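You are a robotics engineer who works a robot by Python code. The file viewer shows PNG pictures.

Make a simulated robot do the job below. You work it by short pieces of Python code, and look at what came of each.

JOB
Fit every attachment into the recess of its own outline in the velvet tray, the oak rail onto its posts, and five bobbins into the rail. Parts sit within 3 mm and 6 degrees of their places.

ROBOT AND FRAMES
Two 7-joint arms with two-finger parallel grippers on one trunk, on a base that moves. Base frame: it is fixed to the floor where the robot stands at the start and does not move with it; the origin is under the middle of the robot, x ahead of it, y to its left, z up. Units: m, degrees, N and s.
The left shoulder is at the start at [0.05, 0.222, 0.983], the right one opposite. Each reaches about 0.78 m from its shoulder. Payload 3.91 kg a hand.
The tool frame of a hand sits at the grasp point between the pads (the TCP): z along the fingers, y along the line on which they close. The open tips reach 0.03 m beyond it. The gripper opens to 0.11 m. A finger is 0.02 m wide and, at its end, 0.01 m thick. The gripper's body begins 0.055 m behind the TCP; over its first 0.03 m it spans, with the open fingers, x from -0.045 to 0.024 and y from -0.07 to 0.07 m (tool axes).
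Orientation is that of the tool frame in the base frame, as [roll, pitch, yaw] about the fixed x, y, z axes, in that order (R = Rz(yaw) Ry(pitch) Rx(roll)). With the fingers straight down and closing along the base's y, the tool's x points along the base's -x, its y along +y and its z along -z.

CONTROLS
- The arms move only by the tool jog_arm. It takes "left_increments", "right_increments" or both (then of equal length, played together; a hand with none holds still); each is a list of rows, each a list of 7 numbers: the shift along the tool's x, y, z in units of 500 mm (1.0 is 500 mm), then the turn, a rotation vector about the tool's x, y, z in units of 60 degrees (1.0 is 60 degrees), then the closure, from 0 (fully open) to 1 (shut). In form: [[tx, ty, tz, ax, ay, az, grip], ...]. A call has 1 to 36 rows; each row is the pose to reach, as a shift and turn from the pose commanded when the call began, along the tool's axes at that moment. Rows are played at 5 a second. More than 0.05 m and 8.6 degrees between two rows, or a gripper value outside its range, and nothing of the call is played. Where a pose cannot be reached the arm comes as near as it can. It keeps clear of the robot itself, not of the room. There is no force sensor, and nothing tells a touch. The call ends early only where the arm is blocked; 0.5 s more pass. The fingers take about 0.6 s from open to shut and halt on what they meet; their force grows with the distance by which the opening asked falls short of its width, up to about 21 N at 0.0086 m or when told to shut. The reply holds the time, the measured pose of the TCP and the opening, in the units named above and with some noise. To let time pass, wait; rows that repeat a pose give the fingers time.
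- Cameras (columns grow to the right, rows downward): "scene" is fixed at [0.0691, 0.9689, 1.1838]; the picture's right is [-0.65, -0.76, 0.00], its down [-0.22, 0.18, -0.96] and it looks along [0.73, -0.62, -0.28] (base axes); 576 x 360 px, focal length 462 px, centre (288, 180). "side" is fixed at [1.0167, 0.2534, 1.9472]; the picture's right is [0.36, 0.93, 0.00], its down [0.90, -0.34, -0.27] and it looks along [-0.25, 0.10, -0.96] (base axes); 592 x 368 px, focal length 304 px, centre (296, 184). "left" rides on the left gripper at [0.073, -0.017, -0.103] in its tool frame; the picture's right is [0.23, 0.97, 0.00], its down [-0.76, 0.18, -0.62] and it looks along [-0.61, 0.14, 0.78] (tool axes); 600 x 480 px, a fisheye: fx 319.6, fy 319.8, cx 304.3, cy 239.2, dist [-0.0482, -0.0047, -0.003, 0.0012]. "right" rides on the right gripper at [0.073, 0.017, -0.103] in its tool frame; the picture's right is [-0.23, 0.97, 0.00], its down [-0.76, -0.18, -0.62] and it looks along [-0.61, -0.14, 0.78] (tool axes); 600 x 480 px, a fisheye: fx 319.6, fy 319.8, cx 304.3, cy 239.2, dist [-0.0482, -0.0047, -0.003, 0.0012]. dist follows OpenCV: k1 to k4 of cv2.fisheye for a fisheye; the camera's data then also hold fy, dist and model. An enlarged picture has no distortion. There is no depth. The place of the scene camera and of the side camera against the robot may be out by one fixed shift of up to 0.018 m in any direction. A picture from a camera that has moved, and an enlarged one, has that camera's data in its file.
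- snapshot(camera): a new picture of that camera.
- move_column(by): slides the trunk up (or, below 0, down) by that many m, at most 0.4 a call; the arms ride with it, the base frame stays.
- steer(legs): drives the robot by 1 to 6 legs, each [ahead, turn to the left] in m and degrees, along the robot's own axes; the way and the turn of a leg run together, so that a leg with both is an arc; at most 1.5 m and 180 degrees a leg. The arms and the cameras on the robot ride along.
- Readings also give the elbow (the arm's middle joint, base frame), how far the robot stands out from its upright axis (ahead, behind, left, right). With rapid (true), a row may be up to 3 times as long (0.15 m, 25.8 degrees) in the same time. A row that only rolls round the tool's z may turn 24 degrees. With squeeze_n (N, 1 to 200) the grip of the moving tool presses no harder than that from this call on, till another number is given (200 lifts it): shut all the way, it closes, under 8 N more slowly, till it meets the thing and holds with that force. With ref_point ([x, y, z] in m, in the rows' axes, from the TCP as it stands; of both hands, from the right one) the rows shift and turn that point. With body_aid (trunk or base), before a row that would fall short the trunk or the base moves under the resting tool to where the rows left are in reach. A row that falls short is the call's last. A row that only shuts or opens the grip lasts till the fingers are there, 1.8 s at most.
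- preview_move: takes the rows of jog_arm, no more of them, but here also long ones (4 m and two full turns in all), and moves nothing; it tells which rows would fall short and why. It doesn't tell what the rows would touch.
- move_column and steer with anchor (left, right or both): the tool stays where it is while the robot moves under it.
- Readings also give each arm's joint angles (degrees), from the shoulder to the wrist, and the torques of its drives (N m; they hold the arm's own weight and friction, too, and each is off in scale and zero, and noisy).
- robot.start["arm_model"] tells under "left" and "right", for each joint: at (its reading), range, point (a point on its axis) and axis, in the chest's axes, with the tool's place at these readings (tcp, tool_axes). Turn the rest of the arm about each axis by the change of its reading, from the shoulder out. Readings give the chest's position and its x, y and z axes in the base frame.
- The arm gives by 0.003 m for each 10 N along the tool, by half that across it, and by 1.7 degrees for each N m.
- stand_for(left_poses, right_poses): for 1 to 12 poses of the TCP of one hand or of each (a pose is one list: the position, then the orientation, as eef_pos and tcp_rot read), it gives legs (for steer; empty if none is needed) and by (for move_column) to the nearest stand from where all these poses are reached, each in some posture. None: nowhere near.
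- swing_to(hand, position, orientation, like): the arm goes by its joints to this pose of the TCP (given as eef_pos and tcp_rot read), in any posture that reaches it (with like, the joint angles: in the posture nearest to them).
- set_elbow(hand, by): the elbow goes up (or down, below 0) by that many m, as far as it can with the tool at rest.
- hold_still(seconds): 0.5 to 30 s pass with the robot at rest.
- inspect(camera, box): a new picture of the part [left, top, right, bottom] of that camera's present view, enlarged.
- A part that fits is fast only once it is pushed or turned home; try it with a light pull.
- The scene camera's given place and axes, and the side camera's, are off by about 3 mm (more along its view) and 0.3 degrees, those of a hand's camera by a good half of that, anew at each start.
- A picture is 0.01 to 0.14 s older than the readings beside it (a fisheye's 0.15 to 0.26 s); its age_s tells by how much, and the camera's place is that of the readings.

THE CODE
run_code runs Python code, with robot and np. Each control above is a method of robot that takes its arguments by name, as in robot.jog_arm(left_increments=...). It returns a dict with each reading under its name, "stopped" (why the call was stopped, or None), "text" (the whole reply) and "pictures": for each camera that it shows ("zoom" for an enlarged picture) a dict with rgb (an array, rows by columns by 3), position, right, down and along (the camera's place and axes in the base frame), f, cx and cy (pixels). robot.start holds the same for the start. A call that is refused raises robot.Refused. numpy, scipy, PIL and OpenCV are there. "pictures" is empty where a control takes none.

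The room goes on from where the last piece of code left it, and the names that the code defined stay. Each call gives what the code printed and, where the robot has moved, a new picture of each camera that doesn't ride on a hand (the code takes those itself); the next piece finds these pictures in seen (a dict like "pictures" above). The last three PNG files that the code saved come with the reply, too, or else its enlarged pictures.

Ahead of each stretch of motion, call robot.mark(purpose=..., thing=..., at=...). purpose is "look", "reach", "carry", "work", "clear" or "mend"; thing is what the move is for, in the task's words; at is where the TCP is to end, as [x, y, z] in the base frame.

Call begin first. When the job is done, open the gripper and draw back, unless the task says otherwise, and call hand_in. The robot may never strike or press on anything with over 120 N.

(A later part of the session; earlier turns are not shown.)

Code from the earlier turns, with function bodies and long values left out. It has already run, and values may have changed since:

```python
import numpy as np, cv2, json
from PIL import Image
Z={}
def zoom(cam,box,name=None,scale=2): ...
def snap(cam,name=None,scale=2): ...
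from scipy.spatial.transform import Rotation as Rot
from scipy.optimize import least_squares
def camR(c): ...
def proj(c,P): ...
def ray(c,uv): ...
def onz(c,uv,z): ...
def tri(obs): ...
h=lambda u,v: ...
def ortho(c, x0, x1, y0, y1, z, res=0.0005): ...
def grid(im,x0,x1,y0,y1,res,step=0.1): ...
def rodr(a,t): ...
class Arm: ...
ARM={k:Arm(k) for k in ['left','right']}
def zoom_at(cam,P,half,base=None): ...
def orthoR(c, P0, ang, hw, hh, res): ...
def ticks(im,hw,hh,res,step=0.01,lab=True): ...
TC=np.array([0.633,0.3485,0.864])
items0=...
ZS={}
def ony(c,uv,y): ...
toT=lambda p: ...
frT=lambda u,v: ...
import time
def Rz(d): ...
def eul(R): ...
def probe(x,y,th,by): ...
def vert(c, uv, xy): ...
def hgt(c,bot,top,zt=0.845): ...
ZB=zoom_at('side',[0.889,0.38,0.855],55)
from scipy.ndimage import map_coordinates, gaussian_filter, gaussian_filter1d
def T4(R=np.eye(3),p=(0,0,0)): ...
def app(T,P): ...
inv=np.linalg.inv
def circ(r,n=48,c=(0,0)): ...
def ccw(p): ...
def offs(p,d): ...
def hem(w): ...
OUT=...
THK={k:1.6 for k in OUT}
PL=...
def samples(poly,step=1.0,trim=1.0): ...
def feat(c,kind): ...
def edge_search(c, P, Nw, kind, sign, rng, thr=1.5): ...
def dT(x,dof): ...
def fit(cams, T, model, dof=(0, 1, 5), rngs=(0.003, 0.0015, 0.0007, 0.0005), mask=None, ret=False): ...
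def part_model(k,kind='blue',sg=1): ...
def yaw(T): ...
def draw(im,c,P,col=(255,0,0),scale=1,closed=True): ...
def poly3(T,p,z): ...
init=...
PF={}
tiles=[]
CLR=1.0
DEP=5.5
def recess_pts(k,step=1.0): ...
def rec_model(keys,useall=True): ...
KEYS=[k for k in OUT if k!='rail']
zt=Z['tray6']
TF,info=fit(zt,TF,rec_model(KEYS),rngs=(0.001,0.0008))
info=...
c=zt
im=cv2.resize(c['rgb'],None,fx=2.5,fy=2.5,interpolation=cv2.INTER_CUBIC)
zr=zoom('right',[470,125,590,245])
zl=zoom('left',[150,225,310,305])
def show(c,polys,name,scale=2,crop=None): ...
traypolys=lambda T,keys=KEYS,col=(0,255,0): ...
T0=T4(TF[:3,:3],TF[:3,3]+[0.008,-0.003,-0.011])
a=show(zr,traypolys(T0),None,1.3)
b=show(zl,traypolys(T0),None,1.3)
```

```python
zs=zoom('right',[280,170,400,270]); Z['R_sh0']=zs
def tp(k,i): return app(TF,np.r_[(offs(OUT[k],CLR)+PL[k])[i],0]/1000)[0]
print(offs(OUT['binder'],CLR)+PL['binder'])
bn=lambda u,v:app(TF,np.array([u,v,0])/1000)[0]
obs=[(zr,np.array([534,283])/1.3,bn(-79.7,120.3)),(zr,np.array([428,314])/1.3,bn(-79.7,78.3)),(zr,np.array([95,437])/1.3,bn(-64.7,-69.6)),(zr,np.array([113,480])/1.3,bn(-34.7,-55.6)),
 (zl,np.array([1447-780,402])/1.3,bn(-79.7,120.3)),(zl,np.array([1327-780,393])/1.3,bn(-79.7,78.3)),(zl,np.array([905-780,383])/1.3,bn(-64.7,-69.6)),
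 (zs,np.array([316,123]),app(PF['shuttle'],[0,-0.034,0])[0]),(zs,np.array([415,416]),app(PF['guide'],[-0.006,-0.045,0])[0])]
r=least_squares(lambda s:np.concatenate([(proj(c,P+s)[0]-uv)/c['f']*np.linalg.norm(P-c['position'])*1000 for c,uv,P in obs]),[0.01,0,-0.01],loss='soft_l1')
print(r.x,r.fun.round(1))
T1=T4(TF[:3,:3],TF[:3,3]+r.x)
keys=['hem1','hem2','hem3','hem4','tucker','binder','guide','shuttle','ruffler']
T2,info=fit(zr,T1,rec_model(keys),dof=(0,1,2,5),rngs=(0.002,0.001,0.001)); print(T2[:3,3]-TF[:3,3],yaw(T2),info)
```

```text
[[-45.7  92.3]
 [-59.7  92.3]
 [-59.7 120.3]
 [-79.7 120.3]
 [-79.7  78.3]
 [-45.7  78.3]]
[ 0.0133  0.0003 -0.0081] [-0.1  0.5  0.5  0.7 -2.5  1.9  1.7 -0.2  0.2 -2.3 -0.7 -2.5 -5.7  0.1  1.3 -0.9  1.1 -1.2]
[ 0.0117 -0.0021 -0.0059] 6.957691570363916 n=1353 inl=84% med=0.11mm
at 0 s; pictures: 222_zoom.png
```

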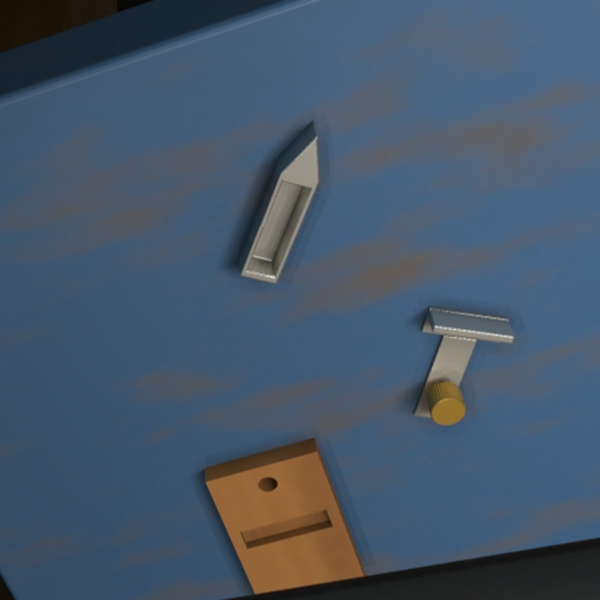

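```python
SH=np.array([0.0125,-0.001,-0.007]); OT=np.array([0.550,-0.139]); ZT=0.838
W={k:T4(T[:3,:3],T[:3,3]+SH) for k,T in PF.items()}
W['rail']=T4(Rz(96+1.05),np.array([0.7975,0.0043,0.845])+SH)
TW=T4(TF[:3,:3],TF[:3,3]+SH)
def place_pose(k,TWx=None): return (TW if TWx is None else TWx)@T4(p=np.r_[PL[k],-DEP if k!='rail' else 15]/1000)
def Ry(d): return Rot.from_euler('y',d,degrees=True).as_matrix()
def Rx(d): return Rot.from_euler('x',d,degrees=True).as_matrix()
DOWN=np.diag([-1.,1,-1])
def grasp(psi,tip,tilt=0,at=(0,0),cz=None):
    # psi: yaw of default-down tool in the part frame; tilt: fingers lean toward tool -x (away from the camera side) ; tip: height of lowest tip corner (mm); axis passes through at, height cz
    R=Rz(psi)@DOWN@Ry(-tilt); s,c=abs(np.sin(np.radians(tilt))),np.cos(np.radians(tilt))
    ztip=tip+10*s; cz=ztip+4 if cz is None else cz
    tipc=np.r_[at,cz]+R[:,2]*(cz-ztip)/c
    return T4(R,(tipc-30*R[:,2])/1000)
for k in W: print(k,toT(W[k][:3,3]).round(3),round(yaw(W[k])-6.9,1),'->',toT(place_pose(k)[:3,3]).round(3))
def shoulder(st,hand):
    u,v,th,z=st; a=th+6.9
    return np.r_[frT(u,v),z]+Rz(a)@[0.05,0.2222*(1 if hand=='left' else -1),0]
def wd(st,hand,T): return np.linalg.norm(app(T,[0,0,-0.19])[0]-shoulder(st,hand))
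for v in (0.36,0.40,0.44):
  for th in (40,55):
    st=(-0.19,v,th,1.0); print(st,'R',{k:(round(wd(st,'right',W[k]@grasp(90,9)),3),round(wd(st,'right',place_pose(k)@grasp(90,9)),3)) for k in ['hem1','hem4','binder','tucker','case','rail']})
for v in (0.40,0.44,0.5):
  for th in (-40,-55):
    st=(-0.19,v,th,1.0); print(st,'L',{k:(round(wd(st,'left',W[k]@grasp(90,9)),3),round(wd(st,'left',place_pose(k)@grasp(90,9)),3)) for k in ['hem2','hem3','hem5','binder','wax','thimble']})
```

```text
hem1 [0.577 0.091] -72.5 -> [0.223 0.58 ]
hem2 [0.56  0.595] -16.0 -> [0.223 0.552]
hem3 [0.45  0.707] -164.3 -> [0.223 0.519]
hem4 [0.567 0.241] 59.5 -> [0.223 0.481]
hem5 [0.575 0.733] -183.5 -> [0.223 0.438]
tucker [0.444 0.157] 50.6 -> [0.144 0.584]
binder [0.591 0.38 ] -61.8 -> [0.103 0.557]
ruffler [0.075 0.84 ] -72.5 -> [0.148 0.447]
guide [0.126 0.195] 60.4 -> [0.09  0.528]
shuttle [0.064 0.145] -126.3 -> [0.088 0.439]
wax [0.488 0.876] -6.9 -> [0.092 0.361]
thimble [0.281 0.801] -6.9 -> [0.154 0.353]
case [0.55  0.034] -6.9 -> [0.138 0.389]
oil [0.11  0.735] -6.9 -> [0.212 0.354]
rail [0.275 0.11 ] 90.1 -> [0.198 0.496]
(-0.19, 0.36, 40, 1.0) R {'hem1': (np.float64(0.604), np.float64(0.434)), 'hem4': (np.float64(0.58), np.float64(0.357)), 'binder': (np.float64(0.624), np.float64(0.362)), 'tucker': (np.float64(0.462), np.float64(0.401)), 'case': (np.float64(0.593), np.float64(0.237)), 'rail': (np.float64(0.313), np.float64(0.358))}
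(-0.19, 0.36, 55, 1.0) R {'hem1': (np.float64(0.589), np.float64(0.376)), 'hem4': (np.float64(0.551), np.float64(0.301)), 'binder': (np.float64(0.584), np.float64(0.306)), 'tucker': (np.float64(0.444), np.float64(0.344)), 'case': (np.float64(0.584), np.float64(0.183)), 'rail': (np.float64(0.31), np.float64(0.302))}
(-0.19, 0.4, 40, 1.0) R {'hem1': (np.float64(0.614), np.float64(0.402)), 'hem4': (np.float64(0.58), np.float64(0.329)), 'binder': (np.float64(0.615), np.float64(0.326)), 'tucker': (np.float64(0.469), np.float64(0.366)), 'case': (np.float64(0.607), np.float64(0.21)), 'rail': (np.float64(0.329), np.float64(0.328))}
(-0.19, 0.4, 55, 1.0) R {'hem1': (np.float64(0.603), np.float64(0.344)), 'hem4': (np.float64(0.555), np.float64(0.275)), 'binder': (np.float64(0.578), np.float64(0.269)), 'tucker': (np.float64(0.456), np.float64(0.308)), 'case': (np.float64(0.602), np.float64(0.161)), 'rail': (np.float64(0.333), np.float64(0.274))}
(-0.19, 0.44, 40, 1.0) R {'hem1': (np.float64(0.626), np.float64(0.371)), 'hem4': (np.float64(0.583), np.float64(0.304)), 'binder': (np.float64(0.609), np.float64(0.29)), 'tucker': (np.float64(0.48), np.float64(0.331)), 'case': (np.float64(0.623), np.float64(0.189)), 'rail': (np.float64(0.349), np.float64(0.301))}
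(-0.19, 0.44, 55, 1.0) R {'hem1': (np.float64(0.619), np.float64(0.314)), 'hem4': (np.float64(0.562), np.float64(0.252)), 'binder': (np.float64(0.575), np.float64(0.234)), 'tucker': (np.float64(0.471), np.float64(0.274)), 'case': (np.float64(0.621), np.float64(0.147)), 'rail': (np.float64(0.359), np.float64(0.249))}
(-0.19, 0.4, -40, 1.0) L {'hem2': (np.float64(0.575), np.float64(0.246)), 'hem3': (np.float64(0.493), np.float64(0.246)), 'hem5': (np.float64(0.619), np.float64(0.265)), 'binder': (np.float64(0.624), np.float64(0.139)), 'wax': (np.float64(0.605), np.float64(0.219)), 'thimble': (np.float64(0.397), np.float64(0.259))}
(-0.19, 0.4, -55, 1.0) L {'hem2': (np.float64(0.554), np.float64(0.228)), 'hem3': (np.float64(0.487), np.float64(0.22)), 'hem5': (np.float64(0.61), np.float64(0.223)), 'binder': (np.float64(0.584), np.float64(0.135)), 'wax': (np.float64(0.612), np.float64(0.165)), 'thimble': (np.float64(0.414), np.float64(0.205))}
(-0.19, 0.44, -40, 1.0) L {'hem2': (np.float64(0.573), np.float64(0.247)), 'hem3': (np.float64(0.481), np.float64(0.253)), 'hem5': (np.float64(0.608), np.float64(0.283)), 'binder': (np.float64(0.636), np.float64(0.14)), 'wax': (np.float64(0.583), np.float64(0.252)), 'thimble': (np.float64(0.372), np.float64(0.289))}
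(-0.19, 0.44, -55, 1.0) L {'hem2': (np.float64(0.548), np.float64(0.219)), 'hem3': (np.float64(0.47), np.float64(0.218)), 'hem5': (np.float64(0.595), np.float64(0.235)), 'binder': (np.float64(0.593), np.float64(0.119)), 'wax': (np.float64(0.588), np.float64(0.197)), 'thimble': (np.float64(0.384), np.float64(0.233))}
(-0.19, 0.5, -40, 1.0) L {'hem2': (np.float64(0.574), np.float64(0.26)), 'hem3': (np.float64(0.469), np.float64(0.273)), 'hem5': (np.float64(0.596), np.float64(0.317)), 'binder': (np.float64(0.657), np.float64(0.16)), 'wax': (np.float64(0.555), np.float64(0.306)), 'thimble': (np.float64(0.339), np.float64(0.338))}
(-0.19, 0.5, -55, 1.0) L {'hem2': (np.float64(0.543), np.float64(0.221)), 'hem3': (np.float64(0.451), np.float64(0.228)), 'hem5': (np.float64(0.577), np.float64(0.264)), 'binder': (np.float64(0.611), np.float64(0.119)), 'wax': (np.float64(0.554), np.float64(0.25)), 'thimble': (np.float64(0.344), np.float64(0.281))}
at 0 s; pictures: none, as the robot has not moved
```

```python
MOUNT={}
for hand,nm in (('left','L0'),('right','R0')):
    c=Z[nm]; Tt=T4(ARM[hand].R0,ARM[hand].tcp+[0,0,0.983]); Tc=T4(camR(c),c['position']); MOUNT[hand]=inv(Tt)@Tc; print(hand,MOUNT[hand])
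def camT(c): return T4(camR(c),c['position'])
def with_pose(c,T):
    d={k:v for k,v in c.items()}; d['position']=T[:3,3].copy(); d['right'],d['down'],d['along']=T[:3,0].copy(),T[:3,1].copy(),T[:3,2].copy(); return d
FISH={k:{a:b for a,b in Z[n].items() if a[0]!='_'} for k,n in (('left','L0'),('right','R0'))}
def zoom_tool(hand,P,half=50):
    # enlarged picture round a point given in the tool frame
    uv=proj(with_pose(FISH[hand],MOUNT[hand]),P)[0]
    u=int(round(np.clip(uv[0],half,600-half))); v=int(round(np.clip(uv[1],half,480-half)))
    return robot.inspect(camera=hand,box=[u-half,v-half,u+half,v+half])['pictures']['zoom']
ims=[];FING={}
for hand in ('left','right'):
    row=[]
    for s in (-1,1):
        c=zoom_tool(hand,[0,s*0.055,0.01],55); FING[hand,s,0]=c
        ct=with_pose(c,MOUNT[hand])
        pad=np.array([[0.01,s*0.055,-0.03],[0.01,s*0.055,0.03],[-0.01,s*0.055,0.03],[-0.01,s*0.055,-0.03]])
        row.append(show(ct,[(pad,(255,0,0))],None,1))
    ims.append(np.hstack(row))
Image.fromarray(np.vstack(ims)).save('t.png')
```

```text
left [[ 0.2268 -0.7613 -0.6074  0.0721]
 [ 0.9739  0.1778  0.1408 -0.0164]
 [ 0.0008 -0.6236  0.7818 -0.1029]
 [ 0.      0.      0.      1.    ]]
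right [[-0.2269 -0.7618 -0.6068  0.0726]
 [ 0.9739 -0.1778 -0.141   0.0159]
 [-0.0005 -0.623   0.7822 -0.1033]
 [ 0.      0.      0.      1.    ]]
at 0 s; pictures: t.png
```

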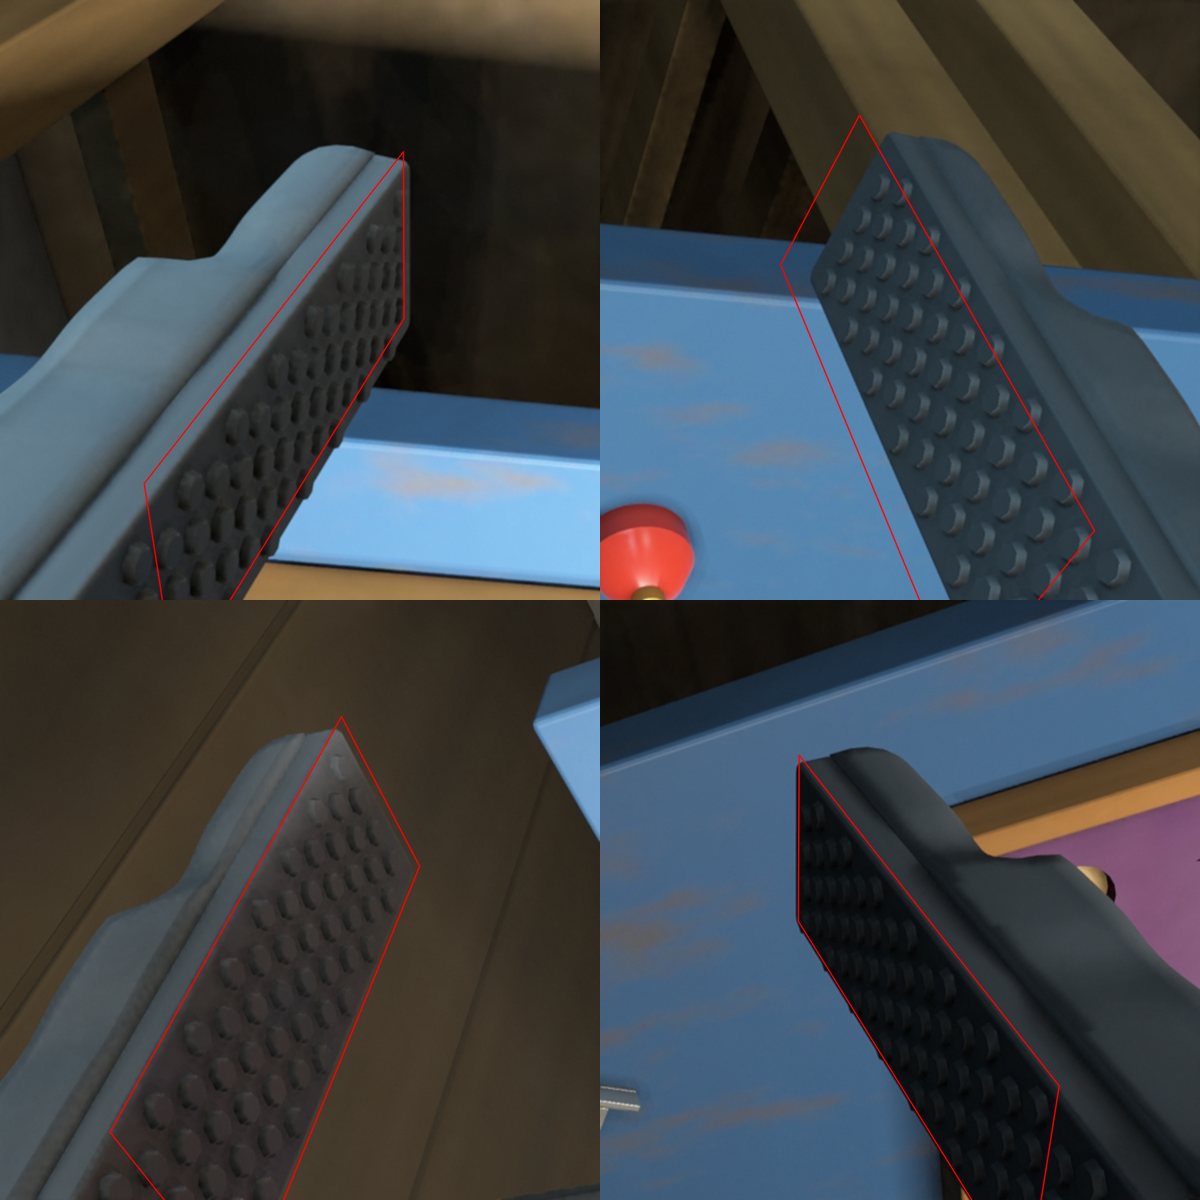

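```python
def line_search(c,A,B,n=25,R=5,kind='lum'):
    # strongest edge near the image of segment A-B; returns points and their t
    t=np.linspace(0,1,n); P=A+(B-A)*t[:,None]; uv=proj(c,P); e=uv[-1]-uv[0]; e/=np.linalg.norm(e); nn=np.array([e[1],-e[0]])
    s=np.arange(-R,R+.01,0.25); f=gaussian_filter(c['rgb'].astype(float),(0.7,0.7,0))
    xy=uv[:,None,:]+nn*s[None,:,None]-0.5
    g=sum(np.gradient(np.log(map_coordinates(f[...,i],[xy[...,1],xy[...,0]],order=1,mode='nearest')+10),axis=1)**2 for i in range(3))**.5
    g=gaussian_filter1d(g,1.5,axis=1); j=np.argmax(g,1); H,Wd=f.shape[:2]
    ok=(j>0)&(j<len(s)-1)&(uv.min(1)>6)&(uv[:,0]<Wd-6)&(uv[:,1]<H-6)
    return P[ok],(uv+nn*s[j][:,None])[ok],nn
man={('left',-1):((410,158),(410,325)),('left',1):((288,130),(209,282)),('right',-1):((337,124),(416,273)),('right',1):((197,162),(197,327))}
def Mx(hand,x): return T4(p=x[:3]/1000)@MOUNT[hand]@T4(Rot.from_rotvec(np.radians(x[3:6])).as_matrix())
def f(x):
    r=[]
    for (hand,s),(a,b) in man.items():
        xx=x[:6] if hand=='left' else x[6:12]; c=with_pose(FING[hand,s,0],Mx(hand,xx))
        r+=list((proj(c,[[0.01+x[14]/1000,s*(0.055+x[12]/1000),0.03+x[13]/1000],[-0.01-x[14]/1000,s*(0.055+x[12]/1000),0.03+x[13]/1000]])-[a,b]).ravel()/1.5)
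    return np.r_[r,x[:3]/1.5,x[6:9]/1.5,x[3:6]/0.17,x[9:12]/0.17,(x[12]-0.6)/0.3,x[13]/0.3,x[14]/0.3]
r=least_squares(f,np.zeros(15)); x=r.x; print(x.round(2),r.fun[:16].round(1))
def pad_edges(s,w,g):
    y=s*(w/2+g[0]/1000); zt=0.03+g[1]/1000; a=0.01+g[2]/1000
    return [(np.array([a,y,-0.025]),np.array([a,y,zt-0.003])),(np.array([-a,y,-0.025]),np.array([-a,y,zt-0.003])),(np.array([a-0.003,y,zt]),np.array([-a+0.003,y,zt]))]
FOBS=[]
def finger_obs(hand,c,s,w,M,g,R=4):
    ct=with_pose(c,M); out=[]
    for i,(A,B) in enumerate(pad_edges(s,w,g)):
        P,q,nn=line_search(ct,A,B,R=R)
        if len(P)>4: out.append(dict(hand=hand,c={k:c[k] for k in ('f','cx','cy')},s=s,w=w,i=i,t=np.linalg.norm(P-A,axis=1)/np.linalg.norm(B-A),q=q,nn=nn))
    return out
def finger_res(o,M,g):
    A,B=pad_edges(o['s'],o['w'],g)[o['i']]; return (proj(with_pose(o['c'],M),A+(B-A)*o['t'][:,None])-o['q'])@o['nn']
for it in range(2):
    FOBS=[o for (hand,s,_),c in FING.items() for o in finger_obs(hand,c,s,0.11,Mx(hand,x[:6] if hand=='left' else x[6:12]),x[12:15])]
    def f2(x): return np.r_[np.concatenate([finger_res(o,Mx(o['hand'],x[:6] if o['hand']=='left' else x[6:12]),x[12:15])/2 for o in FOBS]),x[:3]/1.5,x[6:9]/1.5,x[3:6]/0.17,x[9:12]/0.17,(x[12]-0.6)/0.3,x[13]/0.3,x[14]/0.3]
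    r=least_squares(f2,x,loss='soft_l1'); x=r.x; print(x.round(2))
for o in FOBS: rr=finger_res(o,Mx(o['hand'],x[:6] if o['hand']=='left' else x[6:12]),x[12:15]); print(o['hand'],o['s'],o['i'],len(rr),np.median(rr).round(2),np.median(np.abs(rr)).round(2))
XCAL=x.copy(); MT={'left':Mx('left',x[:6]),'right':Mx('right',x[6:12])}
```

```text
[-0.42 -1.56  2.05  0.09 -0.07 -0.22  1.05  0.59 -0.83  0.03 -0.01  0.01  0.65 -0.05  0.02] [ 0.2 -0.1 -0.1  0.9  1.   0.1 -1.3 -1.   0.2  0.3 -0.4 -0.3  0.3  0.2 -0.1 -0.3]
[-0.4  -1.73  1.95  0.09 -0.01 -0.16  0.54  1.69 -0.8   0.02 -0.39  0.04  0.63 -0.02 -0.14]
[-0.23 -1.66  2.07 -0.   -0.07 -0.13  0.42  1.77 -0.85  0.05 -0.43  0.06  0.63 -0.02 -0.18]
left -1 0 25 -0.32 0.45
left -1 1 21 -0.15 0.6
left -1 2 25 -0.08 0.08
left 1 0 25 -0.39 0.43
left 1 1 6 2.09 2.09
left 1 2 24 -0.03 0.04
right -1 0 23 -0.8 0.8
right -1 1 22 1.18 1.28
right -1 2 25 0.03 0.06
right 1 0 25 -1.08 1.34
right 1 1 21 0.73 0.89
right 1 2 25 -0.02 0.27
at 0 s; pictures: none, as the robot has not moved
```

```python
MT['right']=Mx('right',np.array([1.0,0.6,-0.83,0.03,-0.01,0.01]))
def poseM(p,psi,beta): return T4(Rz(psi)@DOWN@Ry(-beta),p)
def psibeta(T):
    y=T[:3,1]; psi=np.degrees(np.arctan2(-y[0],y[1])); z=Rz(-psi)@T[:3,2]; return psi,np.degrees(np.arctan2(z[0],-z[2]))
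def rows_of(T0,Ts,gs):
    out=[];prev=np.zeros(3)
    for T,g in zip(Ts,gs):
        D=inv(T0)@T; rv=Rot.from_matrix(D[:3,:3]).as_rotvec(); n=np.linalg.norm(rv)
        if n>1e-6:
            alt=rv*(1-2*np.pi/n)
            if np.linalg.norm(alt-prev)<np.linalg.norm(rv-prev): rv=alt
        prev=rv; out.append([float(a) for a in np.r_[D[:3,3]/0.5,np.degrees(rv)/60,g]])
    return out
def chestT(st): u,v,th,z=st; return T4(Rz(th+6.9),np.r_[frT(u,v),z])
C0=T4(p=[0,0,0.983]); T00={k:C0@T4(ARM[k].R0,ARM[k].tcp) for k in ARM}
wrap=lambda a:(a+180)%360-180
def virt_preview(hand,st,wps,n=3):
    # wps: list of (p,psi,beta) in world for the stand st, psi unwrapped; starts from the start posture
    X=C0@inv(chestT(st)); Ts=[]
    cur=(app(inv(X),T00[hand][:3,3])[0],st[2]+6.9,0)
    for w in wps:
        m=max(1,int(np.ceil(abs(w[1]-cur[1])/45)),int(np.ceil(np.linalg.norm(w[0]-cur[0])/0.15)))
        for t in np.arange(1,m+1)/m: Ts.append(X@poseM(cur[0]+(w[0]-cur[0])*t,cur[1]+(w[1]-cur[1])*t,cur[2]+(w[2]-cur[2])*t))
        cur=w
    try: return len(Ts),robot.preview_move(**{hand+'_increments':rows_of(T00[hand],Ts,[0]*len(Ts))})['text']
    except robot.Refused as e: return 'REF',str(e)
def seq(k,psi,beta,tip,turn=None,k360=0):
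    G=grasp(psi,tip,beta); A=W[k]@G; B=place_pose(k)@G
    if turn is not None: B=place_pose(k)@T4(Rz(turn+yaw(W[k])-yaw(TW)))@G
    pa=yaw(W[k])+psi+360*k360; dp=wrap(yaw(TW)-yaw(W[k])) if turn is None else turn
    up=np.array([0,0,1.])
    return [(A[:3,3]+0.04*up,pa,beta),(A[:3,3],pa,beta),(A[:3,3]+0.06*up,pa,beta),(B[:3,3]+0.05*up,pa+dp,beta),(B[:3,3],pa+dp,beta)]
SA=(-0.18,0.42,30,0.983); SB=(-0.18,0.42,-30,0.983)
for k,psi,beta in [('hem1',-90,-20),('hem4',-270,-12),('binder',-90,-22),('tucker',-180,0)]:
    s=seq(k,psi,beta,9); print(k,round(s[0][1]),round(s[-1][1]),[round(wd(SA,'right',poseM(*w)),3) for w in s],virt_preview('right',SA,s))
for k,psi,beta,turn in [('hem2',0,10,None),('hem5',180,17,None),('hem5',180,17,-176.5),('hem3',90,0,None),('hem3',270,0,-195.7)]:
    s=seq(k,psi,beta,9,turn); print(k,round(s[0][1]),round(s[-1][1]),[round(wd(SB,'left',poseM(*w)),3) for w in s],virt_preview('left',SB,s))
```

```text
hem1 -156 -83 [np.float64(0.575), np.float64(0.568), np.float64(0.579), np.float64(0.381), np.float64(0.366)] (12, 'every row is in reach')
hem4 -204 -263 [np.float64(0.567), np.float64(0.56), np.float64(0.572), np.float64(0.397), np.float64(0.382)] (12, 'every row is in reach')
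binder -145 -83 [np.float64(0.564), np.float64(0.558), np.float64(0.569), np.float64(0.291), np.float64(0.272)] (12, 'every row is in reach')
tucker -122 -173 [np.float64(0.495), np.float64(0.486), np.float64(0.5), np.float64(0.401), np.float64(0.385)] (11, 'every row is in reach')
hem2 -9 7 [np.float64(0.563), np.float64(0.556), np.float64(0.568), np.float64(0.259), np.float64(0.235)] (9, 'every row is in reach')
hem5 3 -173 [np.float64(0.57), np.float64(0.564), np.float64(0.575), np.float64(0.373), np.float64(0.358)] (10, 'every row is in reach')
hem5 3 -173 [np.float64(0.57), np.float64(0.564), np.float64(0.575), np.float64(0.373), np.float64(0.358)] (10, 'every row is in reach')
hem3 -67 97 [np.float64(0.506), np.float64(0.497), np.float64(0.511), np.float64(0.297), np.float64(0.276)] (9, 'every row is in reach')
hem3 113 -83 [np.float64(0.506), np.float64(0.497), np.float64(0.511), np.float64(0.297), np.float64(0.276)] (12, 'every row is in reach')
at 0 s; pictures: scene, side
```

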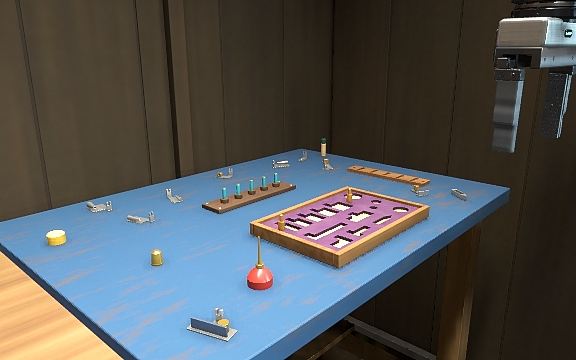

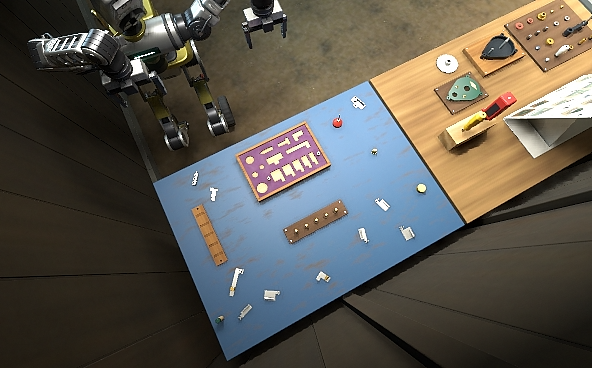

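```python
BOB=[]
for v in (78,38.2,-1.8,-41.6,-81.4):
    P=np.array([0.889,0.38,0.889])+Rz(6.9)@np.array([1.3,v,0])/1000
    p=onz(ZB,proj(ZB,P),0.885)[0]+SH-[0,0,0.032]; BOB.append(p)
print([toT(p).round(3) for p in BOB])
print('sanity',virt_preview('right',SA,seq('hem1',-90,0,9)))
for k,psi,beta,tip,turn in [('case',-200,-18,25,60),('rail',-90,0,2,None),('rail',-270,0,2,None),('rail',-90,0,2,90)]:
    s=seq(k,psi,beta,tip,turn); print('A R',k,round(s[0][1]),round(s[-1][1]),[round(wd(SA,'right',poseM(*w)),3) for w in s][1::3],virt_preview('right',SA,s))
for k,psi,beta,tip,turn in [('ruffler',90,0,9,None),('oil',20,0,28,-20),('thimble',20,0,9,-20)]:
    s=seq(k,psi,beta,tip,turn); print('A L',k,round(s[0][1]),round(s[-1][1]),[round(wd(SA,'left',poseM(*w)),3) for w in s][1::3],virt_preview('left',SA,s))
for k,psi,beta,tip,turn in [('wax',30,10,9,-30),('thimble',0,0,9,0)]:
    s=seq(k,psi,beta,tip,turn); print('B L',k,round(s[0][1]),round(s[-1][1]),[round(wd(SB,'left',poseM(*w)),3) for w in s][1::3],virt_preview('left',SB,s))
for k,psi,beta,tip,turn in [('shuttle',-90,0,7,None),('shuttle',90,0,7,None),('guide',-180,0,7,None),('guide',-360,0,7,None)]:
    s=seq(k,psi,beta,tip,turn); print('B R',k,round(s[0][1]),round(s[-1][1]),[round(wd(SB,'right',poseM(*w)),3) for w in s][1::3],virt_preview('right',SB,s))
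def bobseq(i,j,psi0,b0,psi1,b1):
    A=poseM(BOB[i]+[0,0,0.02],psi0,b0); A=A@T4(p=[0,0,-0.025])
    B=poseM(app(TW,np.array([45,24+40*(2-j),27])/1000)[0],psi1,b1)@T4(p=[0,0,-0.025]); up=np.array([0,0,1.])
    return [(A[:3,3]+0.04*up,psi0,b0),(A[:3,3],psi0,b0),(A[:3,3]+0.06*up,psi0,b0),(B[:3,3]+0.05*up,psi1,b1),(B[:3,3],psi1,b1)]
def virt_preview2(hand,st,wps):
    X=C0@inv(chestT(st)); Ts=[]
    cur=(app(inv(X),T00[hand][:3,3])[0],st[2]+6.9,0)
    for w in wps:
        if w[2]*cur[2]<0:
            m=5; R0=poseM(*cur)[:3,:3]; rv=np.array([0,0,-np.radians(w[1]-cur[1])]); R1=poseM(*w)[:3,:3]
            E=Rot.from_matrix(R1@(R0@Rot.from_rotvec(rv).as_matrix()).T).as_rotvec()
            for t in np.arange(1,m+1)/m: Ts.append(X@T4(Rot.from_rotvec(E*t).as_matrix()@R0@Rot.from_rotvec(rv*t).as_matrix(),cur[0]+(w[0]-cur[0])*t))
        else:
            m=max(1,int(np.ceil(abs(w[1]-cur[1])/45)),int(np.ceil(np.linalg.norm(w[0]-cur[0])/0.15)))
            for t in np.arange(1,m+1)/m: Ts.append(X@poseM(cur[0]+(w[0]-cur[0])*t,cur[1]+(w[1]-cur[1])*t,cur[2]+(w[2]-cur[2])*t))
        cur=w
    try: return len(Ts),robot.preview_move(**{hand+'_increments':rows_of(T00[hand],Ts,[0]*len(Ts))})['text'][:160]
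    except robot.Refused as e: return 'REF',str(e)
for i in (0,4):
  for a in [(7,45,187,-45),(7,45,-173,-45),(187,-45,7,45),(-173,-45,7,45)]:
    s=bobseq(i,i,*a); print('A L bob',i,a,[round(wd(SA,'left',poseM(*w)),3) for w in s][1::3],virt_preview2('left',SA,s))
    st=(-0.18,0.42,0,0.983); print('  C R bob',[round(wd(st,'right',poseM(*w)),3) for w in s][1::3],virt_preview2('right',st,s))
```

```text
[array([0.412, 0.551]), array([0.412, 0.511]), array([0.412, 0.471]), array([0.412, 0.431]), array([0.412, 0.391])]
sanity (13, 'right hand would fall short: row 5, 6, 7, 8 (row 5: joint 4 at its end (1 is at the shoulder); short by 0.078 m and 20.0 degrees; another posture of the arm reaches the last pose; with body_aid the robot looks for a place from which the rows are in reach)')
A R case -200 -140 [np.float64(0.557), np.float64(0.181)] (13, 'right hand would fall short: row 12, 13 (row 12: joint 4 at its end (1 is at the shoulder); short by 0.023 m and 3.0 degrees; the last pose is in reach with the trunk moved by -0.1 m; with body_aid the robot looks for a place from which the rows are in reach)')
A R rail 7 -83 [np.float64(0.342), np.float64(0.348)] (10, 'right hand would fall short: row 3, 4, 5, 6, 7 (row 3: joint 1, 6 at its end (1 is at the shoulder); short by 0.007 m and 0.0 degrees; another posture of the arm reaches the last pose; with body_aid the robot looks for a place from which the rows are in reach)')
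A R rail -173 -263 [np.float64(0.342), np.float64(0.348)] (11, 'right hand would fall short: row 4, 5, 6, 7, 8 (row 4: joint 1, 6 at its end (1 is at the shoulder); short by 0.035 m and 12.0 degrees; another posture of the arm reaches the last pose; with body_aid the robot looks for a place from which the rows are in reach)')
A R rail 7 97 [np.float64(0.342), np.float64(0.348)] (10, 'right hand would fall short: row 3, 4, 5, 6, 7 (row 3: joint 1, 6 at its end (1 is at the shoulder); short by 0.007 m and 0.0 degrees; another posture of the arm reaches the last pose; with body_aid the robot looks for a place from which the rows are in reach)')
A L ruffler 24 97 [np.float64(0.39), np.float64(0.45)] (8, 'left hand would fall short: row 6, 7, 8 (row 6: the arm would meet the other arm; short by 0.13 m and 24.0 degrees; another posture of the arm reaches the last pose; with body_aid the robot looks for a place from which the rows are in reach)')
A L oil 20 0 [np.float64(0.385), np.float64(0.553)] (9, 'left hand would fall short: row 6, 7, 8, 9 (row 6: the arm would meet the other arm; short by 0.114 m and 5.0 degrees; no clear posture reaches the last pose from here; it does with the tool turned by [-24.0, 18.0, 0.0] degrees about the base axes; with body_aid the robot looks for a place from which the rows are in reach)')
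A L thimble 20 0 [np.float64(0.56), np.float64(0.502)] (11, 'left hand would fall short: row 3, 4, 5, 6, 7, 8, 9, 10, 11 (row 3: joint 1, 2 at its end (1 is at the shoulder); short by 0.016 m and 1.0 degrees; no clear posture reaches the last pose from here; it does with the tool turned by [-12.0, 9.0, 0.0] degrees about the base axes; with body_aid the robot looks for a place from which the rows are in reach)')
B L wax 30 0 [np.float64(0.558), np.float64(0.255)] (11, 'left hand would fall short: row 10, 11 (row 10: joint 2 at its end (1 is at the shoulder); short by 0.01 m and 1.0 degrees; another posture of the arm reaches the last pose; with body_aid the robot looks for a place from which the rows are in reach)')
B L thimble 0 0 [np.float64(0.383), np.float64(0.311)] (9, 'every row is in reach')
B R shuttle -209 -83 [np.float64(0.328), np.float64(0.422)] (11, 'every row is in reach')
B R shuttle -29 97 [np.float64(0.328), np.float64(0.422)] (8, 'right hand would fall short: row 7, 8 (row 7: joint 6, 7 at its end (1 is at the shoulder); short by 0.026 m and 11.0 degrees; another posture of the arm reaches the last pose; with body_aid the robot looks for a place from which the rows are in reach)')
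B R guide -113 -173 [np.float64(0.383), np.float64(0.479)] (8, "right hand would fall short: row 7, 8 (row 7: the arm would meet the robot's body; short by 0.072 m and 13.0 degrees; no clear posture reaches the last pose from here; it does with the tool turned by [13.0, 7.0, 0.0] degrees about the base axes; with body_aid the robot looks for a place from which the rows are in reach)")
B R guide -293 -353 [np.float64(0.383), np.float64(0.479)] (12, "right hand would fall short: row 10, 11, 12 (row 10: the arm would meet the robot's body; short by 0.062 m and 11.0 degrees; no clear posture reaches the last pose from here; it does with the tool turned by [26.0, 15.0, 0.0] degrees about the base axes; with body_aid the robot looks for a place from which the rows are in reach)")
A L bob 0 (7, 45, 187, -45) [np.float64(0.516), np.float64(0.305)] (13, 'left hand would fall short: row 3, 4, 5, 6, 7, 8, 9, 10, 11, 12, 13 (row 3: the arm would meet the other arm; short by 0.026 m and 2.0 degrees; another posture ')
  C R bob [np.float64(0.527), np.float64(0.42)] (11, 'right hand would fall short: row 8, 9, 10, 11 (row 8: joint 7 at its end (1 is at the shoulder); short by 0.024 m and 20.0 degrees; another posture of the arm r')
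A L bob 0 (7, 45, -173, -45) [np.float64(0.516), np.float64(0.305)] (13, 'left hand would fall short: row 3, 4, 5, 6, 7, 8, 9, 10, 11, 12, 13 (row 3: the arm would meet the other arm; short by 0.026 m and 2.0 degrees; another posture ')
  C R bob [np.float64(0.527), np.float64(0.42)] (11, 'every row is in reach')
A L bob 0 (187, -45, 7, 45) [np.float64(0.516), np.float64(0.305)] (13, 'left hand would fall short: row 4, 5, 6, 7, 8, 9, 10, 11, 12, 13 (row 4: joint 1, 2 at its end (1 is at the shoulder); short by 0.12 m and 28.0 degrees; another')
  C R bob [np.float64(0.527), np.float64(0.42)] (13, 'right hand would fall short: row 1, 2, 3, 4, 5, 6, 7, 8, 9, 10 (row 1: joint 3, 6 at its end (1 is at the shoulder); short by 0.019 m and 11.0 degrees; another ')
A L bob 0 (-173, -45, 7, 45) [np.float64(0.516), np.float64(0.305)] (13, 'left hand would fall short: row 2, 3, 4, 5, 6, 7, 8, 9, 10, 11, 12, 13 (row 2: joint 2, 6 at its end (1 is at the shoulder); short by 0.005 m and 1.0 degrees; a')
  C R bob [np.float64(0.527), np.float64(0.42)] (12, "right hand would fall short: row 4 (row 4: the arm would meet the robot's body; short by 0.031 m and 18.0 degrees; another posture of the arm reaches the last p")
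A L bob 4 (7, 45, 187, -45) [np.float64(0.566), np.float64(0.372)] (14, 'left hand would fall short: row 3, 4, 5, 6, 7, 8, 9, 10, 11, 12, 13, 14 (row 3: joint 2 at its end (1 is at the shoulder); short by 0.017 m and 1.0 degrees; ano')
  C R bob [np.float64(0.436), np.float64(0.285)] (10, 'right hand would fall short: row 7, 8, 9, 10 (row 7: joint 7 at its end (1 is at the shoulder); short by 0.017 m and 14.0 degrees; another posture of the arm re')
A L bob 4 (7, 45, -173, -45) [np.float64(0.566), np.float64(0.372)] (14, 'left hand would fall short: row 3, 4, 5, 6, 7, 8, 9, 10, 11, 12, 13, 14 (row 3: joint 2 at its end (1 is at the shoulder); short by 0.017 m and 1.0 degrees; ano')
  C R bob [np.float64(0.436), np.float64(0.285)] (10, 'every row is in reach')
A L bob 4 (187, -45, 7, 45) [np.float64(0.566), np.float64(0.372)] (14, 'left hand would fall short: row 4, 5, 6, 7, 8, 9, 10, 11, 12, 13, 14 (row 4: the arm would meet the other arm; short by 0.125 m and 25.0 degrees; another postur')
  C R bob [np.float64(0.436), np.float64(0.285)] (13, 'right hand would fall short: row 1, 2, 3, 4, 5, 6, 7, 8, 9, 10 (row 1: joint 6, 7 at its end (1 is at the shoulder); short by 0.006 m and 4.0 degrees; another p')
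A L bob 4 (-173, -45, 7, 45) [np.float64(0.566), np.float64(0.372)] (14, 'left hand would fall short: row 3, 4, 5, 6, 7, 8, 9, 10, 11, 12, 13, 14 (row 3: joint 2, 6 at its end (1 is at the shoulder); short by 0.116 m and 32.0 degrees;')
  C R bob [np.float64(0.436), np.float64(0.285)] (12, 'every row is in reach')
at 0 s; pictures: scene, side
```

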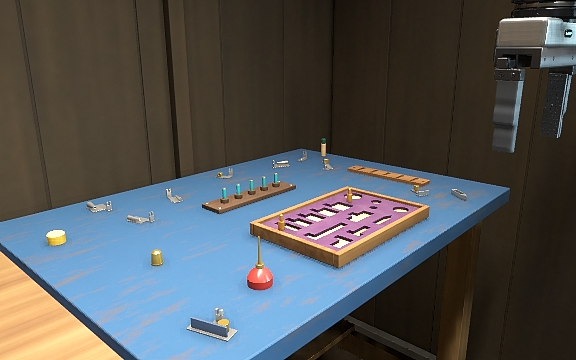

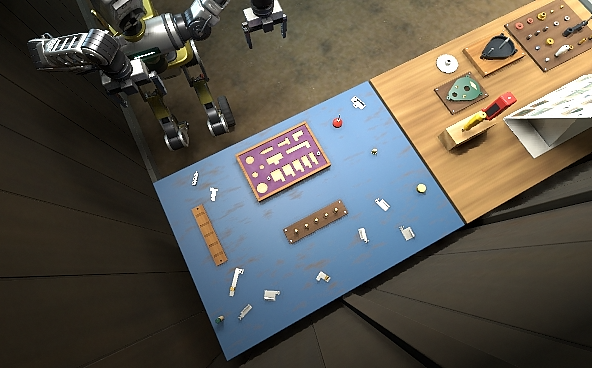

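```python
import warnings; warnings.filterwarnings('ignore')
E0=np.array([0.02,0,-0.2976]); F0=np.array([-0.02,0,-0.288])
from scipy.optimize import brentq
def swivel_solutions(hand,Tc,phis=np.arange(-180,180,3.)):
    # Tc: tool pose in chest frame. phi=0 elbow up, +90 outward. returns q[n,branch(4),7], elbow[n,3]
    sg=1 if hand=='left' else -1; S=np.array([0.05,0.2222*sg,0]); w=app(Tc,[0,0,-0.19])[0]-S; d=np.linalg.norm(w)
    g=lambda a:np.linalg.norm(E0+Ry(-a)@F0)-d
    if g(7.9)<0 or g(170)>0: return None,None
    j4=brentq(g,7.9,170); w0=E0+Ry(-j4)@F0; a0=w0/d; b0=E0-a0*(E0@a0); b0/=np.linalg.norm(b0); M0=np.stack([a0,b0,np.cross(a0,b0)],1)
    a=w/d; up=np.array([0,0,1.])-a*a[2]; up/=np.linalg.norm(up); out=np.cross(up,a)*sg
    b=np.cos(np.radians(phis))[:,None]*up+np.sin(np.radians(phis))[:,None]*out
    Rs=np.stack([np.broadcast_to(a,b.shape),b,np.cross(a,b)],2)@M0.T
    e=Rot.from_matrix(Rs).as_euler('YXZ',degrees=True)
    sh=[np.stack([-e[:,0],sg*e[:,1],sg*e[:,2]],1),np.stack([-e[:,0]-180,sg*(180-e[:,1]),sg*(e[:,2]+180)],1)]
    Rw=np.transpose(Rs@Ry(-j4),(0,2,1))@Tc[:3,:3]@DOWN.T
    e=Rot.from_matrix(Rw).as_euler('ZYZ',degrees=True)
    wr=[np.stack([sg*(e[:,0]+180),e[:,1],sg*(e[:,2]+180)],1),np.stack([sg*e[:,0],-e[:,1],sg*e[:,2]],1)]
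    Q=np.stack([wrap(np.c_[s,np.full(len(phis),j4),r]) for s in sh for r in wr],1)
    return Q,S+Rs@E0
PH=np.arange(-180,180,3.)
def margins(hand,Q):
    a=ARM[hand]; m=np.minimum(Q-a.lo,a.hi-Q); m[...,3]=(a.hi[3]-Q[...,3]); return m.min(-1)
for hand in ARM:
    Q,E=swivel_solutions(hand,T4(ARM[hand].R0,ARM[hand].tcp)); d=np.abs(Q-ARM[hand].q0).max(-1); i,b=np.unravel_index(d.argmin(),d.shape); print(hand,PH[i],b,Q[i,b].round(1))
def report(name,hand,st,w):
    Q,E=swivel_solutions(hand,inv(chestT(st))@poseM(*w))
    if Q is None: print('  ',name,'out of reach'); return
    m=margins(hand,Q); s=''
    for b in range(4):
        i=m[:,b].argmax(); ok=PH[m[:,b]>5]
        s+=' | %s %3.0f @%4.0f [%s]'%(['N+','N-','B+','B-'][b],m[i,b],PH[i],'%d..%d'%(ok.min(),ok.max()) if len(ok) else '') if m[i,b]>0 else ' | --'
    print('  %-10s psi%5.0f'%(name,w[1]),s)
for z in (0.983,1.09):
    print('z',z); A=(-0.18,0.42,30,z); B=(-0.18,0.42,-30,z)
    for hand,st,k,psi,beta,tip,turn in [('right',A,'hem1',-90,-20,9,None),('right',A,'hem4',-270,-12,9,None),('right',A,'binder',-90,-22,9,None),('right',A,'tucker',-180,0,9,None),('right',A,'case',-200,-18,25,180),('right',A,'rail',-270,0,2,None),
       ('left',B,'hem2',0,10,9,None),('left',B,'hem5',180,17,9,None),('left',B,'hem3',90,0,9,None),('left',B,'wax',30,10,9,-30),('left',B,'thimble',0,0,9,0),('left',B,'oil',0,0,28,0),('left',B,'ruffler',90,0,9,None)]:
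        s=seq(k,psi,beta,tip,turn); report(k+' pick',hand,st,s[1]); report(k+' put',hand,st,s[-1])
```

```text
left 81.0 3 [  11.1  125.9   15.9   90.3  129.  -113.6   10.4]
right 51.0 0 [ 141.9   -2.9 -104.7   44.6  -40.3  115.  -127.9]
z 0.983
  hem1 pick  psi -156  | N+  39 @ -60 [-147..168] | N-  39 @ -60 [-180..177] | B+  16 @  30 [-18..72] | B-  15 @  42 [-18..72]
  hem1 put   psi  -83  | N+  33 @  69 [39..126] | N-   6 @ 102 [90..114] | B+   4 @  72 [] | B-   2 @  75 []
  hem4 pick  psi -204  | N+  32 @ -60 [-165..153] | N-  30 @  75 [-180..177] | B+   7 @  42 [39..48] | B-   7 @  42 [39..48]
  hem4 put   psi -263  | N+   5 @  87 [87..90] | N-  28 @  60 [36..90] | B+   1 @  75 [] | B-   1 @  75 []
  binder pick psi -145  | N+  42 @  84 [-150..165] | N-  25 @ -54 [-180..177] | B+   2 @  48 [] | --
  binder put psi  -83  | N+  11 @  30 [18..120] | N-  11 @  36 [33..120] | B+   3 @  72 [] | B-   3 @  72 []
  tucker pick psi -122  | N+  31 @ -48 [-108..108] | N-  31 @ -48 [-108..108] | B+  32 @  66 [21..93] | B-  23 @  51 [21..93]
  tucker put psi -173  | N+  38 @  60 [15..102] | N-  38 @  60 [18..102] | -- | --
  case pick  psi -200  | N+  44 @ -63 [-159..156] | N-  22 @  84 [-120..162] | B+  25 @  48 [-9..87] | B-  21 @  66 [18..87]
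  case put   psi  -20  | N+  11 @  72 [69..117] | N-  11 @  72 [69..117] | B+  11 @  51 [45..87] | B-  11 @  51 [45..87]
  rail pick  psi -173  | N+  26 @ -33 [-105..-6] | N-  25 @ -33 [-105..-18] | B+  27 @  78 [39..105] | B-  25 @  81 [39..105]
  rail put   psi -263  | N+  11 @  96 [75..102] | N-  29 @  63 [36..102] | B+   5 @  75 [75..75] | B-   5 @  72 [72..75]
  hem2 pick  psi   -9  | N+  32 @ -69 [-153..-24] | N-  34 @ -60 [-153..159] | B+   2 @  21 [] | B-  10 @  45 [30..60]
  hem2 put   psi    7  | N+   3 @  96 [] | N-   3 @  96 [] | B+   3 @  42 [] | B-   3 @  42 []
  hem5 pick  psi    3  | N+  32 @ -81 [-153..-18] | N-  40 @ -63 [-180..177] | B+   9 @   9 [-3..18] | B-  16 @  36 [27..72]
  hem5 put   psi -173  | N+  26 @  75 [60..102] | N-  26 @  75 [60..102] | B+  20 @  69 [48..81] | B-  20 @  69 [48..81]
  hem3 pick  psi  -67  | N+  34 @ -51 [-108..108] | N-  34 @ -51 [-108..108] | B+  31 @  63 [18..93] | B-  31 @  63 [21..93]
  hem3 put   psi   97  | N+  12 @  84 [81..102] | N-   1 @  78 [] | B+  12 @  51 [42..93] | B-  12 @  51 [42..69]
  wax pick   psi   30  | N+  21 @ -87 [-159..120] | N-  39 @ -54 [-162..165] | B+   9 @ -27 [-48..96] | B-  37 @  63 [-48..96]
  wax put    psi    0  | N+   8 @  27 [24..96] | N-   8 @  27 [24..96] | -- | --
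  thimble pick psi    0  | N+  34 @ -45 [-105..-6] | N-  34 @ -48 [-105..-18] | B+   6 @ 102 [90..105] | B-  25 @  81 [39..105]
  thimble put psi    0  | N+  20 @  51 [30..102] | N-  20 @  51 [30..102] | B+   5 @  72 [72..72] | B-   5 @  72 [72..72]
  oil pick   psi    0  | N+   1 @-108 [] | N-   1 @-108 [] | B+   1 @  99 [] | B-   1 @  99 []
  oil put    psi    0  | N+  30 @  66 [39..102] | N-  30 @  66 [39..102] | B+   7 @  72 [66..75] | B-   7 @  72 [66..75]
  ruffler pick psi   24  | N+  14 @ -93 [-102..-21] | N-  14 @ -93 [-102..-21] | -- | --
  ruffler put psi   97  | N+   5 @  54 [54..102] | N-   5 @  72 [69..102] | B+   5 @  45 [45..81] | B-   5 @  72 [69..81]
z 1.09
  hem1 pick  psi -156  | N+  49 @  84 [-144..168] | N-  43 @ -78 [-180..177] | B+   2 @  21 [] | B-   1 @  27 []
  hem1 put   psi  -83  | N+  31 @  72 [42..141] | N-   7 @  75 [57..99] | B+   0 @  63 [] | B-   0 @  63 []
  hem4 pick  psi -204  | N+  39 @  78 [-165..150] | N-  39 @  78 [-180..177] | -- | --
  hem4 put   psi -263  | N+   6 @  93 [78..99] | N-  32 @  69 [39..99] | -- | --
  binder pick psi -145  | N+  51 @  87 [-147..162] | N-  27 @-135 [-180..177] | -- | --
  binder put psi  -83  | N+   9 @  36 [30..135] | N-   9 @  36 [30..135] | -- | --
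  tucker pick psi -122  | N+  31 @ -57 [-126..126] | N-  31 @ -57 [-126..126] | B+  28 @  48 [12..75] | B-  24 @  42 [18..75]
  tucker put psi -173  | N+  35 @  66 [24..114] | N-  35 @  66 [24..114] | -- | --
  case pick  psi -200  | N+  47 @ -81 [-159..153] | N-  26 @  78 [-126..162] | B+  13 @  30 [-12..60] | B-  13 @  30 [15..60]
  case put   psi  -20  | N+   6 @  69 [69..120] | N-   6 @  69 [69..120] | B+   6 @  42 [42..78] | B-   6 @  42 [42..78]
  rail pick  psi -173  | N+  26 @ -60 [-114..114] | N-  26 @ -60 [-114..114] | B+  26 @  54 [15..114] | B-  26 @  60 [24..114]
  rail put   psi -263  | N+  11 @  90 [57..111] | N-  25 @  63 [42..111] | B+   2 @  66 [] | B-   2 @  66 []
  hem2 pick  psi   -9  | N+  33 @ -66 [-153..-33] | N-  41 @  78 [-180..177] | B+   1 @  15 [] | B-   1 @  18 []
  hem2 put   psi    7  | -- | -- | -- | --
  hem5 pick  psi    3  | N+  36 @ -75 [-150..-27] | N-  47 @  84 [-180..177] | B+   3 @  21 [] | B-   3 @  21 []
  hem5 put   psi -173  | N+  28 @  75 [60..111] | N-  28 @  75 [60..111] | B+  15 @  57 [45..66] | B-  15 @  57 [45..66]
  hem3 pick  psi  -67  | N+  34 @ -63 [-126..126] | N-  34 @ -63 [-126..126] | B+  28 @  45 [6..75] | B-  28 @  45 [18..75]
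  hem3 put   psi   97  | N+   8 @  81 [78..111] | -- | B+   8 @  39 [36..81] | B-   6 @  36 [36..36]
  wax pick   psi   30  | N+  23 @ -84 [-156..123] | N-  43 @ -72 [-180..177] | B+   9 @  69 [-18..72] | B-  22 @  42 [-18..72]
  wax put    psi    0  | N+   4 @  -3 [] | N-   4 @  -3 [] | -- | --
  thimble pick psi    0  | N+  35 @ -78 [-117..3] | N-  35 @ -78 [-117..117] | B+   9 @  15 [6..96] | B-  29 @  84 [12..117]
  thimble put psi    0  | N+  17 @  54 [39..111] | N-  17 @  54 [39..111] | B+   1 @  66 [] | B-   1 @  66 []
  oil pick   psi    0  | -- | -- | -- | --
  oil put    psi    0  | N+  25 @  66 [42..111] | N-  25 @  66 [42..111] | B+   4 @  63 [] | B-   4 @  63 []
  ruffler pick psi   24  | N+  12 @-105 [-111..-21] | N-  12 @-105 [-111..-21] | B+   2 @ -60 [] | B-   2 @ -60 []
  ruffler put psi   97  | N+   1 @  54 [] | N-   1 @  54 [] | B+   1 @  42 [] | B-   1 @  42 []
at 0 s; pictures: none, as the robot has not moved
```

```python
PH2=np.arange(24,112,6.)
def path_margin(hand,st,wps,br=0,ret=False):
    X=inv(chestT(st)); best=None;prevQ=None;hist=[]
    for w in wps:
        Q,E=swivel_solutions(hand,X@(poseM(*w) if isinstance(w,tuple) else w),PH2)
        if Q is None: return (-99,None) if ret else -99
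        Q=Q[:,br]; m=np.minimum(margins(hand,Q),Q[:,1]+8); m=np.minimum(m,(Q[:,3]-18)*2)
        if best is None: best=m; hist.append((Q,None))
        else:
            ok=(np.abs(PH2[:,None]-PH2[None,:])<=12)&(np.abs(Q[:,None,:]-prevQ[None,:,:]).max(-1)<95)
            cand=np.where(ok,best[None,:],-98); hist.append((Q,cand.argmax(1))); best=np.minimum(m,cand.max(1))
        prevQ=Q
    if not ret: return best.max()
    i=best.argmax(); qs=[]
    for Q,bp in hist[::-1]:
        qs.append(Q[i]); i=bp[i] if bp is not None else i
    return best.max(),qs[::-1]
def dense(s,n=4):
    a,b=s[2],s[3]
    return [s[1]]+[(a[0]+(b[0]-a[0])*t,a[1]+(b[1]-a[1])*t,a[2]+(b[2]-a[2])*t) for t in np.linspace(0,1,n+1)]+[s[4]]
TIP=dict(hem1=9,hem2=9,hem3=9,hem4=9,hem5=9,tucker=9,binder=9,ruffler=9,guide=7,shuttle=7,wax=9,thimble=9,case=28,oil=28,rail=2)
def options(k):
    o=[]
    if k in('wax','thimble','case','oil'):
        for psi in range(-180,180,45):
            for turn in (-90,0,90) if k!='case' else (-135,-90,0,90,135):
                for b in ((0,) if k in('oil','thimble') else (0,-12,12,-22,22)): o.append((psi,b,turn))
        return o
    ps={'guide':(0,180),'shuttle':(90,-90),'rail':(90,-90)}.get(k,(0,90,180,-90)); t0=wrap(yaw(TW)-yaw(W[k]))
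    ts=[t0]+([t0-360*np.sign(t0)] if abs(t0)>150 else [])+([t0+180] if k=='rail' else [])
    for psi in ps:
        for t in ts:
            for b in ((0,) if k in('guide','shuttle','rail','ruffler') else (0,-10,10,-18,18,-26,26,-33,33)): o.append((psi,b,t))
    return o
def best_for(k,hand,st,n=1):
    R=[]
    for psi,b,t in options(k):
        s=seq(k,psi,b,TIP[k],t)
        if max(wd(st,hand,poseM(*w)) for w in s)>0.58 or min(wd(st,hand,poseM(*w)) for w in s)<0.2: continue
        m=path_margin(hand,st,dense(s)); R.append((round(float(min(m,25)-abs(b)*0.15-abs(t)*0.01),1),round(float(m)),psi,b,round(float(t))))
    return sorted(R)[::-1][:n]
t0=time.time()
for v,th,z in [(0.42,20,1.03),(0.42,28,1.03),(0.38,20,1.03)]:
    st=(-0.18,v,th,z); print(st,{k:best_for(k,'right',st) for k in ['hem1','hem4','binder','tucker','case']})
for v,th,z in [(0.42,-15,1.03),(0.42,-22,1.03),(0.46,-20,1.03)]:
    st=(-0.18,v,th,z); print(st,{k:best_for(k,'left',st) for k in ['hem2','hem3','hem5','wax','thimble']})
print(time.time()-t0)
```

```text
(-0.18, 0.42, 20, 1.03) {'hem1': [(20.4, 28, -90, -26, 72)], 'hem4': [(17.1, 20, -90, 18, -60)], 'binder': [(4.5, 10, -90, -33, 62)], 'tucker': [(15.7, 18, -90, -10, -51)], 'case': [(6.2, 11, -180, -22, 135)]}
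(-0.18, 0.42, 28, 1.03) {'hem1': [(20.4, 29, -90, -26, 72)], 'hem4': [(21.0, 23, -90, 10, -60)], 'binder': [(3.4, 8, -90, -26, 62)], 'tucker': [(19.4, 21, 180, -10, -51)], 'case': [(2.1, 5, -45, 22, 0)]}
(-0.18, 0.38, 20, 1.03) {'hem1': [(20.4, 30, -90, -26, 72)], 'hem4': [(16.8, 22, 180, -33, -60)], 'binder': [(11.8, 17, -90, -33, 62)], 'tucker': [(13.6, 16, -90, -10, -51)], 'case': [(15.9, 19, -45, 22, 0)]}
(-0.18, 0.42, -15, 1.03) {'hem2': [(2.6, 5, 180, -18, 16)], 'hem3': [(21.5, 27, 0, -10, -196)], 'hem5': [(19.3, 25, 0, -26, -177)], 'wax': [(13.4, 18, 45, 22, 90)], 'thimble': [(2.5, 3, 135, 0, 0)]}
(-0.18, 0.42, -22, 1.03) {'hem2': [(-3.0, 0, 180, -18, 16)], 'hem3': [(20.3, 24, 0, -10, -196)], 'hem5': [(19.3, 25, 0, -26, -177)], 'wax': [(10.6, 13, 45, 12, 90)], 'thimble': [(-0.0, 0, 135, 0, 0)]}
(-0.18, 0.46, -20, 1.03) {'hem2': [(1.5, 4, 180, -18, 16)], 'hem3': [(21.5, 26, 0, -10, -196)], 'hem5': [(19.3, 25, 0, -26, -177)], 'wax': [(16.2, 19, 45, 12, 90)], 'thimble': [(1.3, 1, 135, 0, 0)]}
6.465109586715698
at 0 s; pictures: none, as the robot has not moved
```

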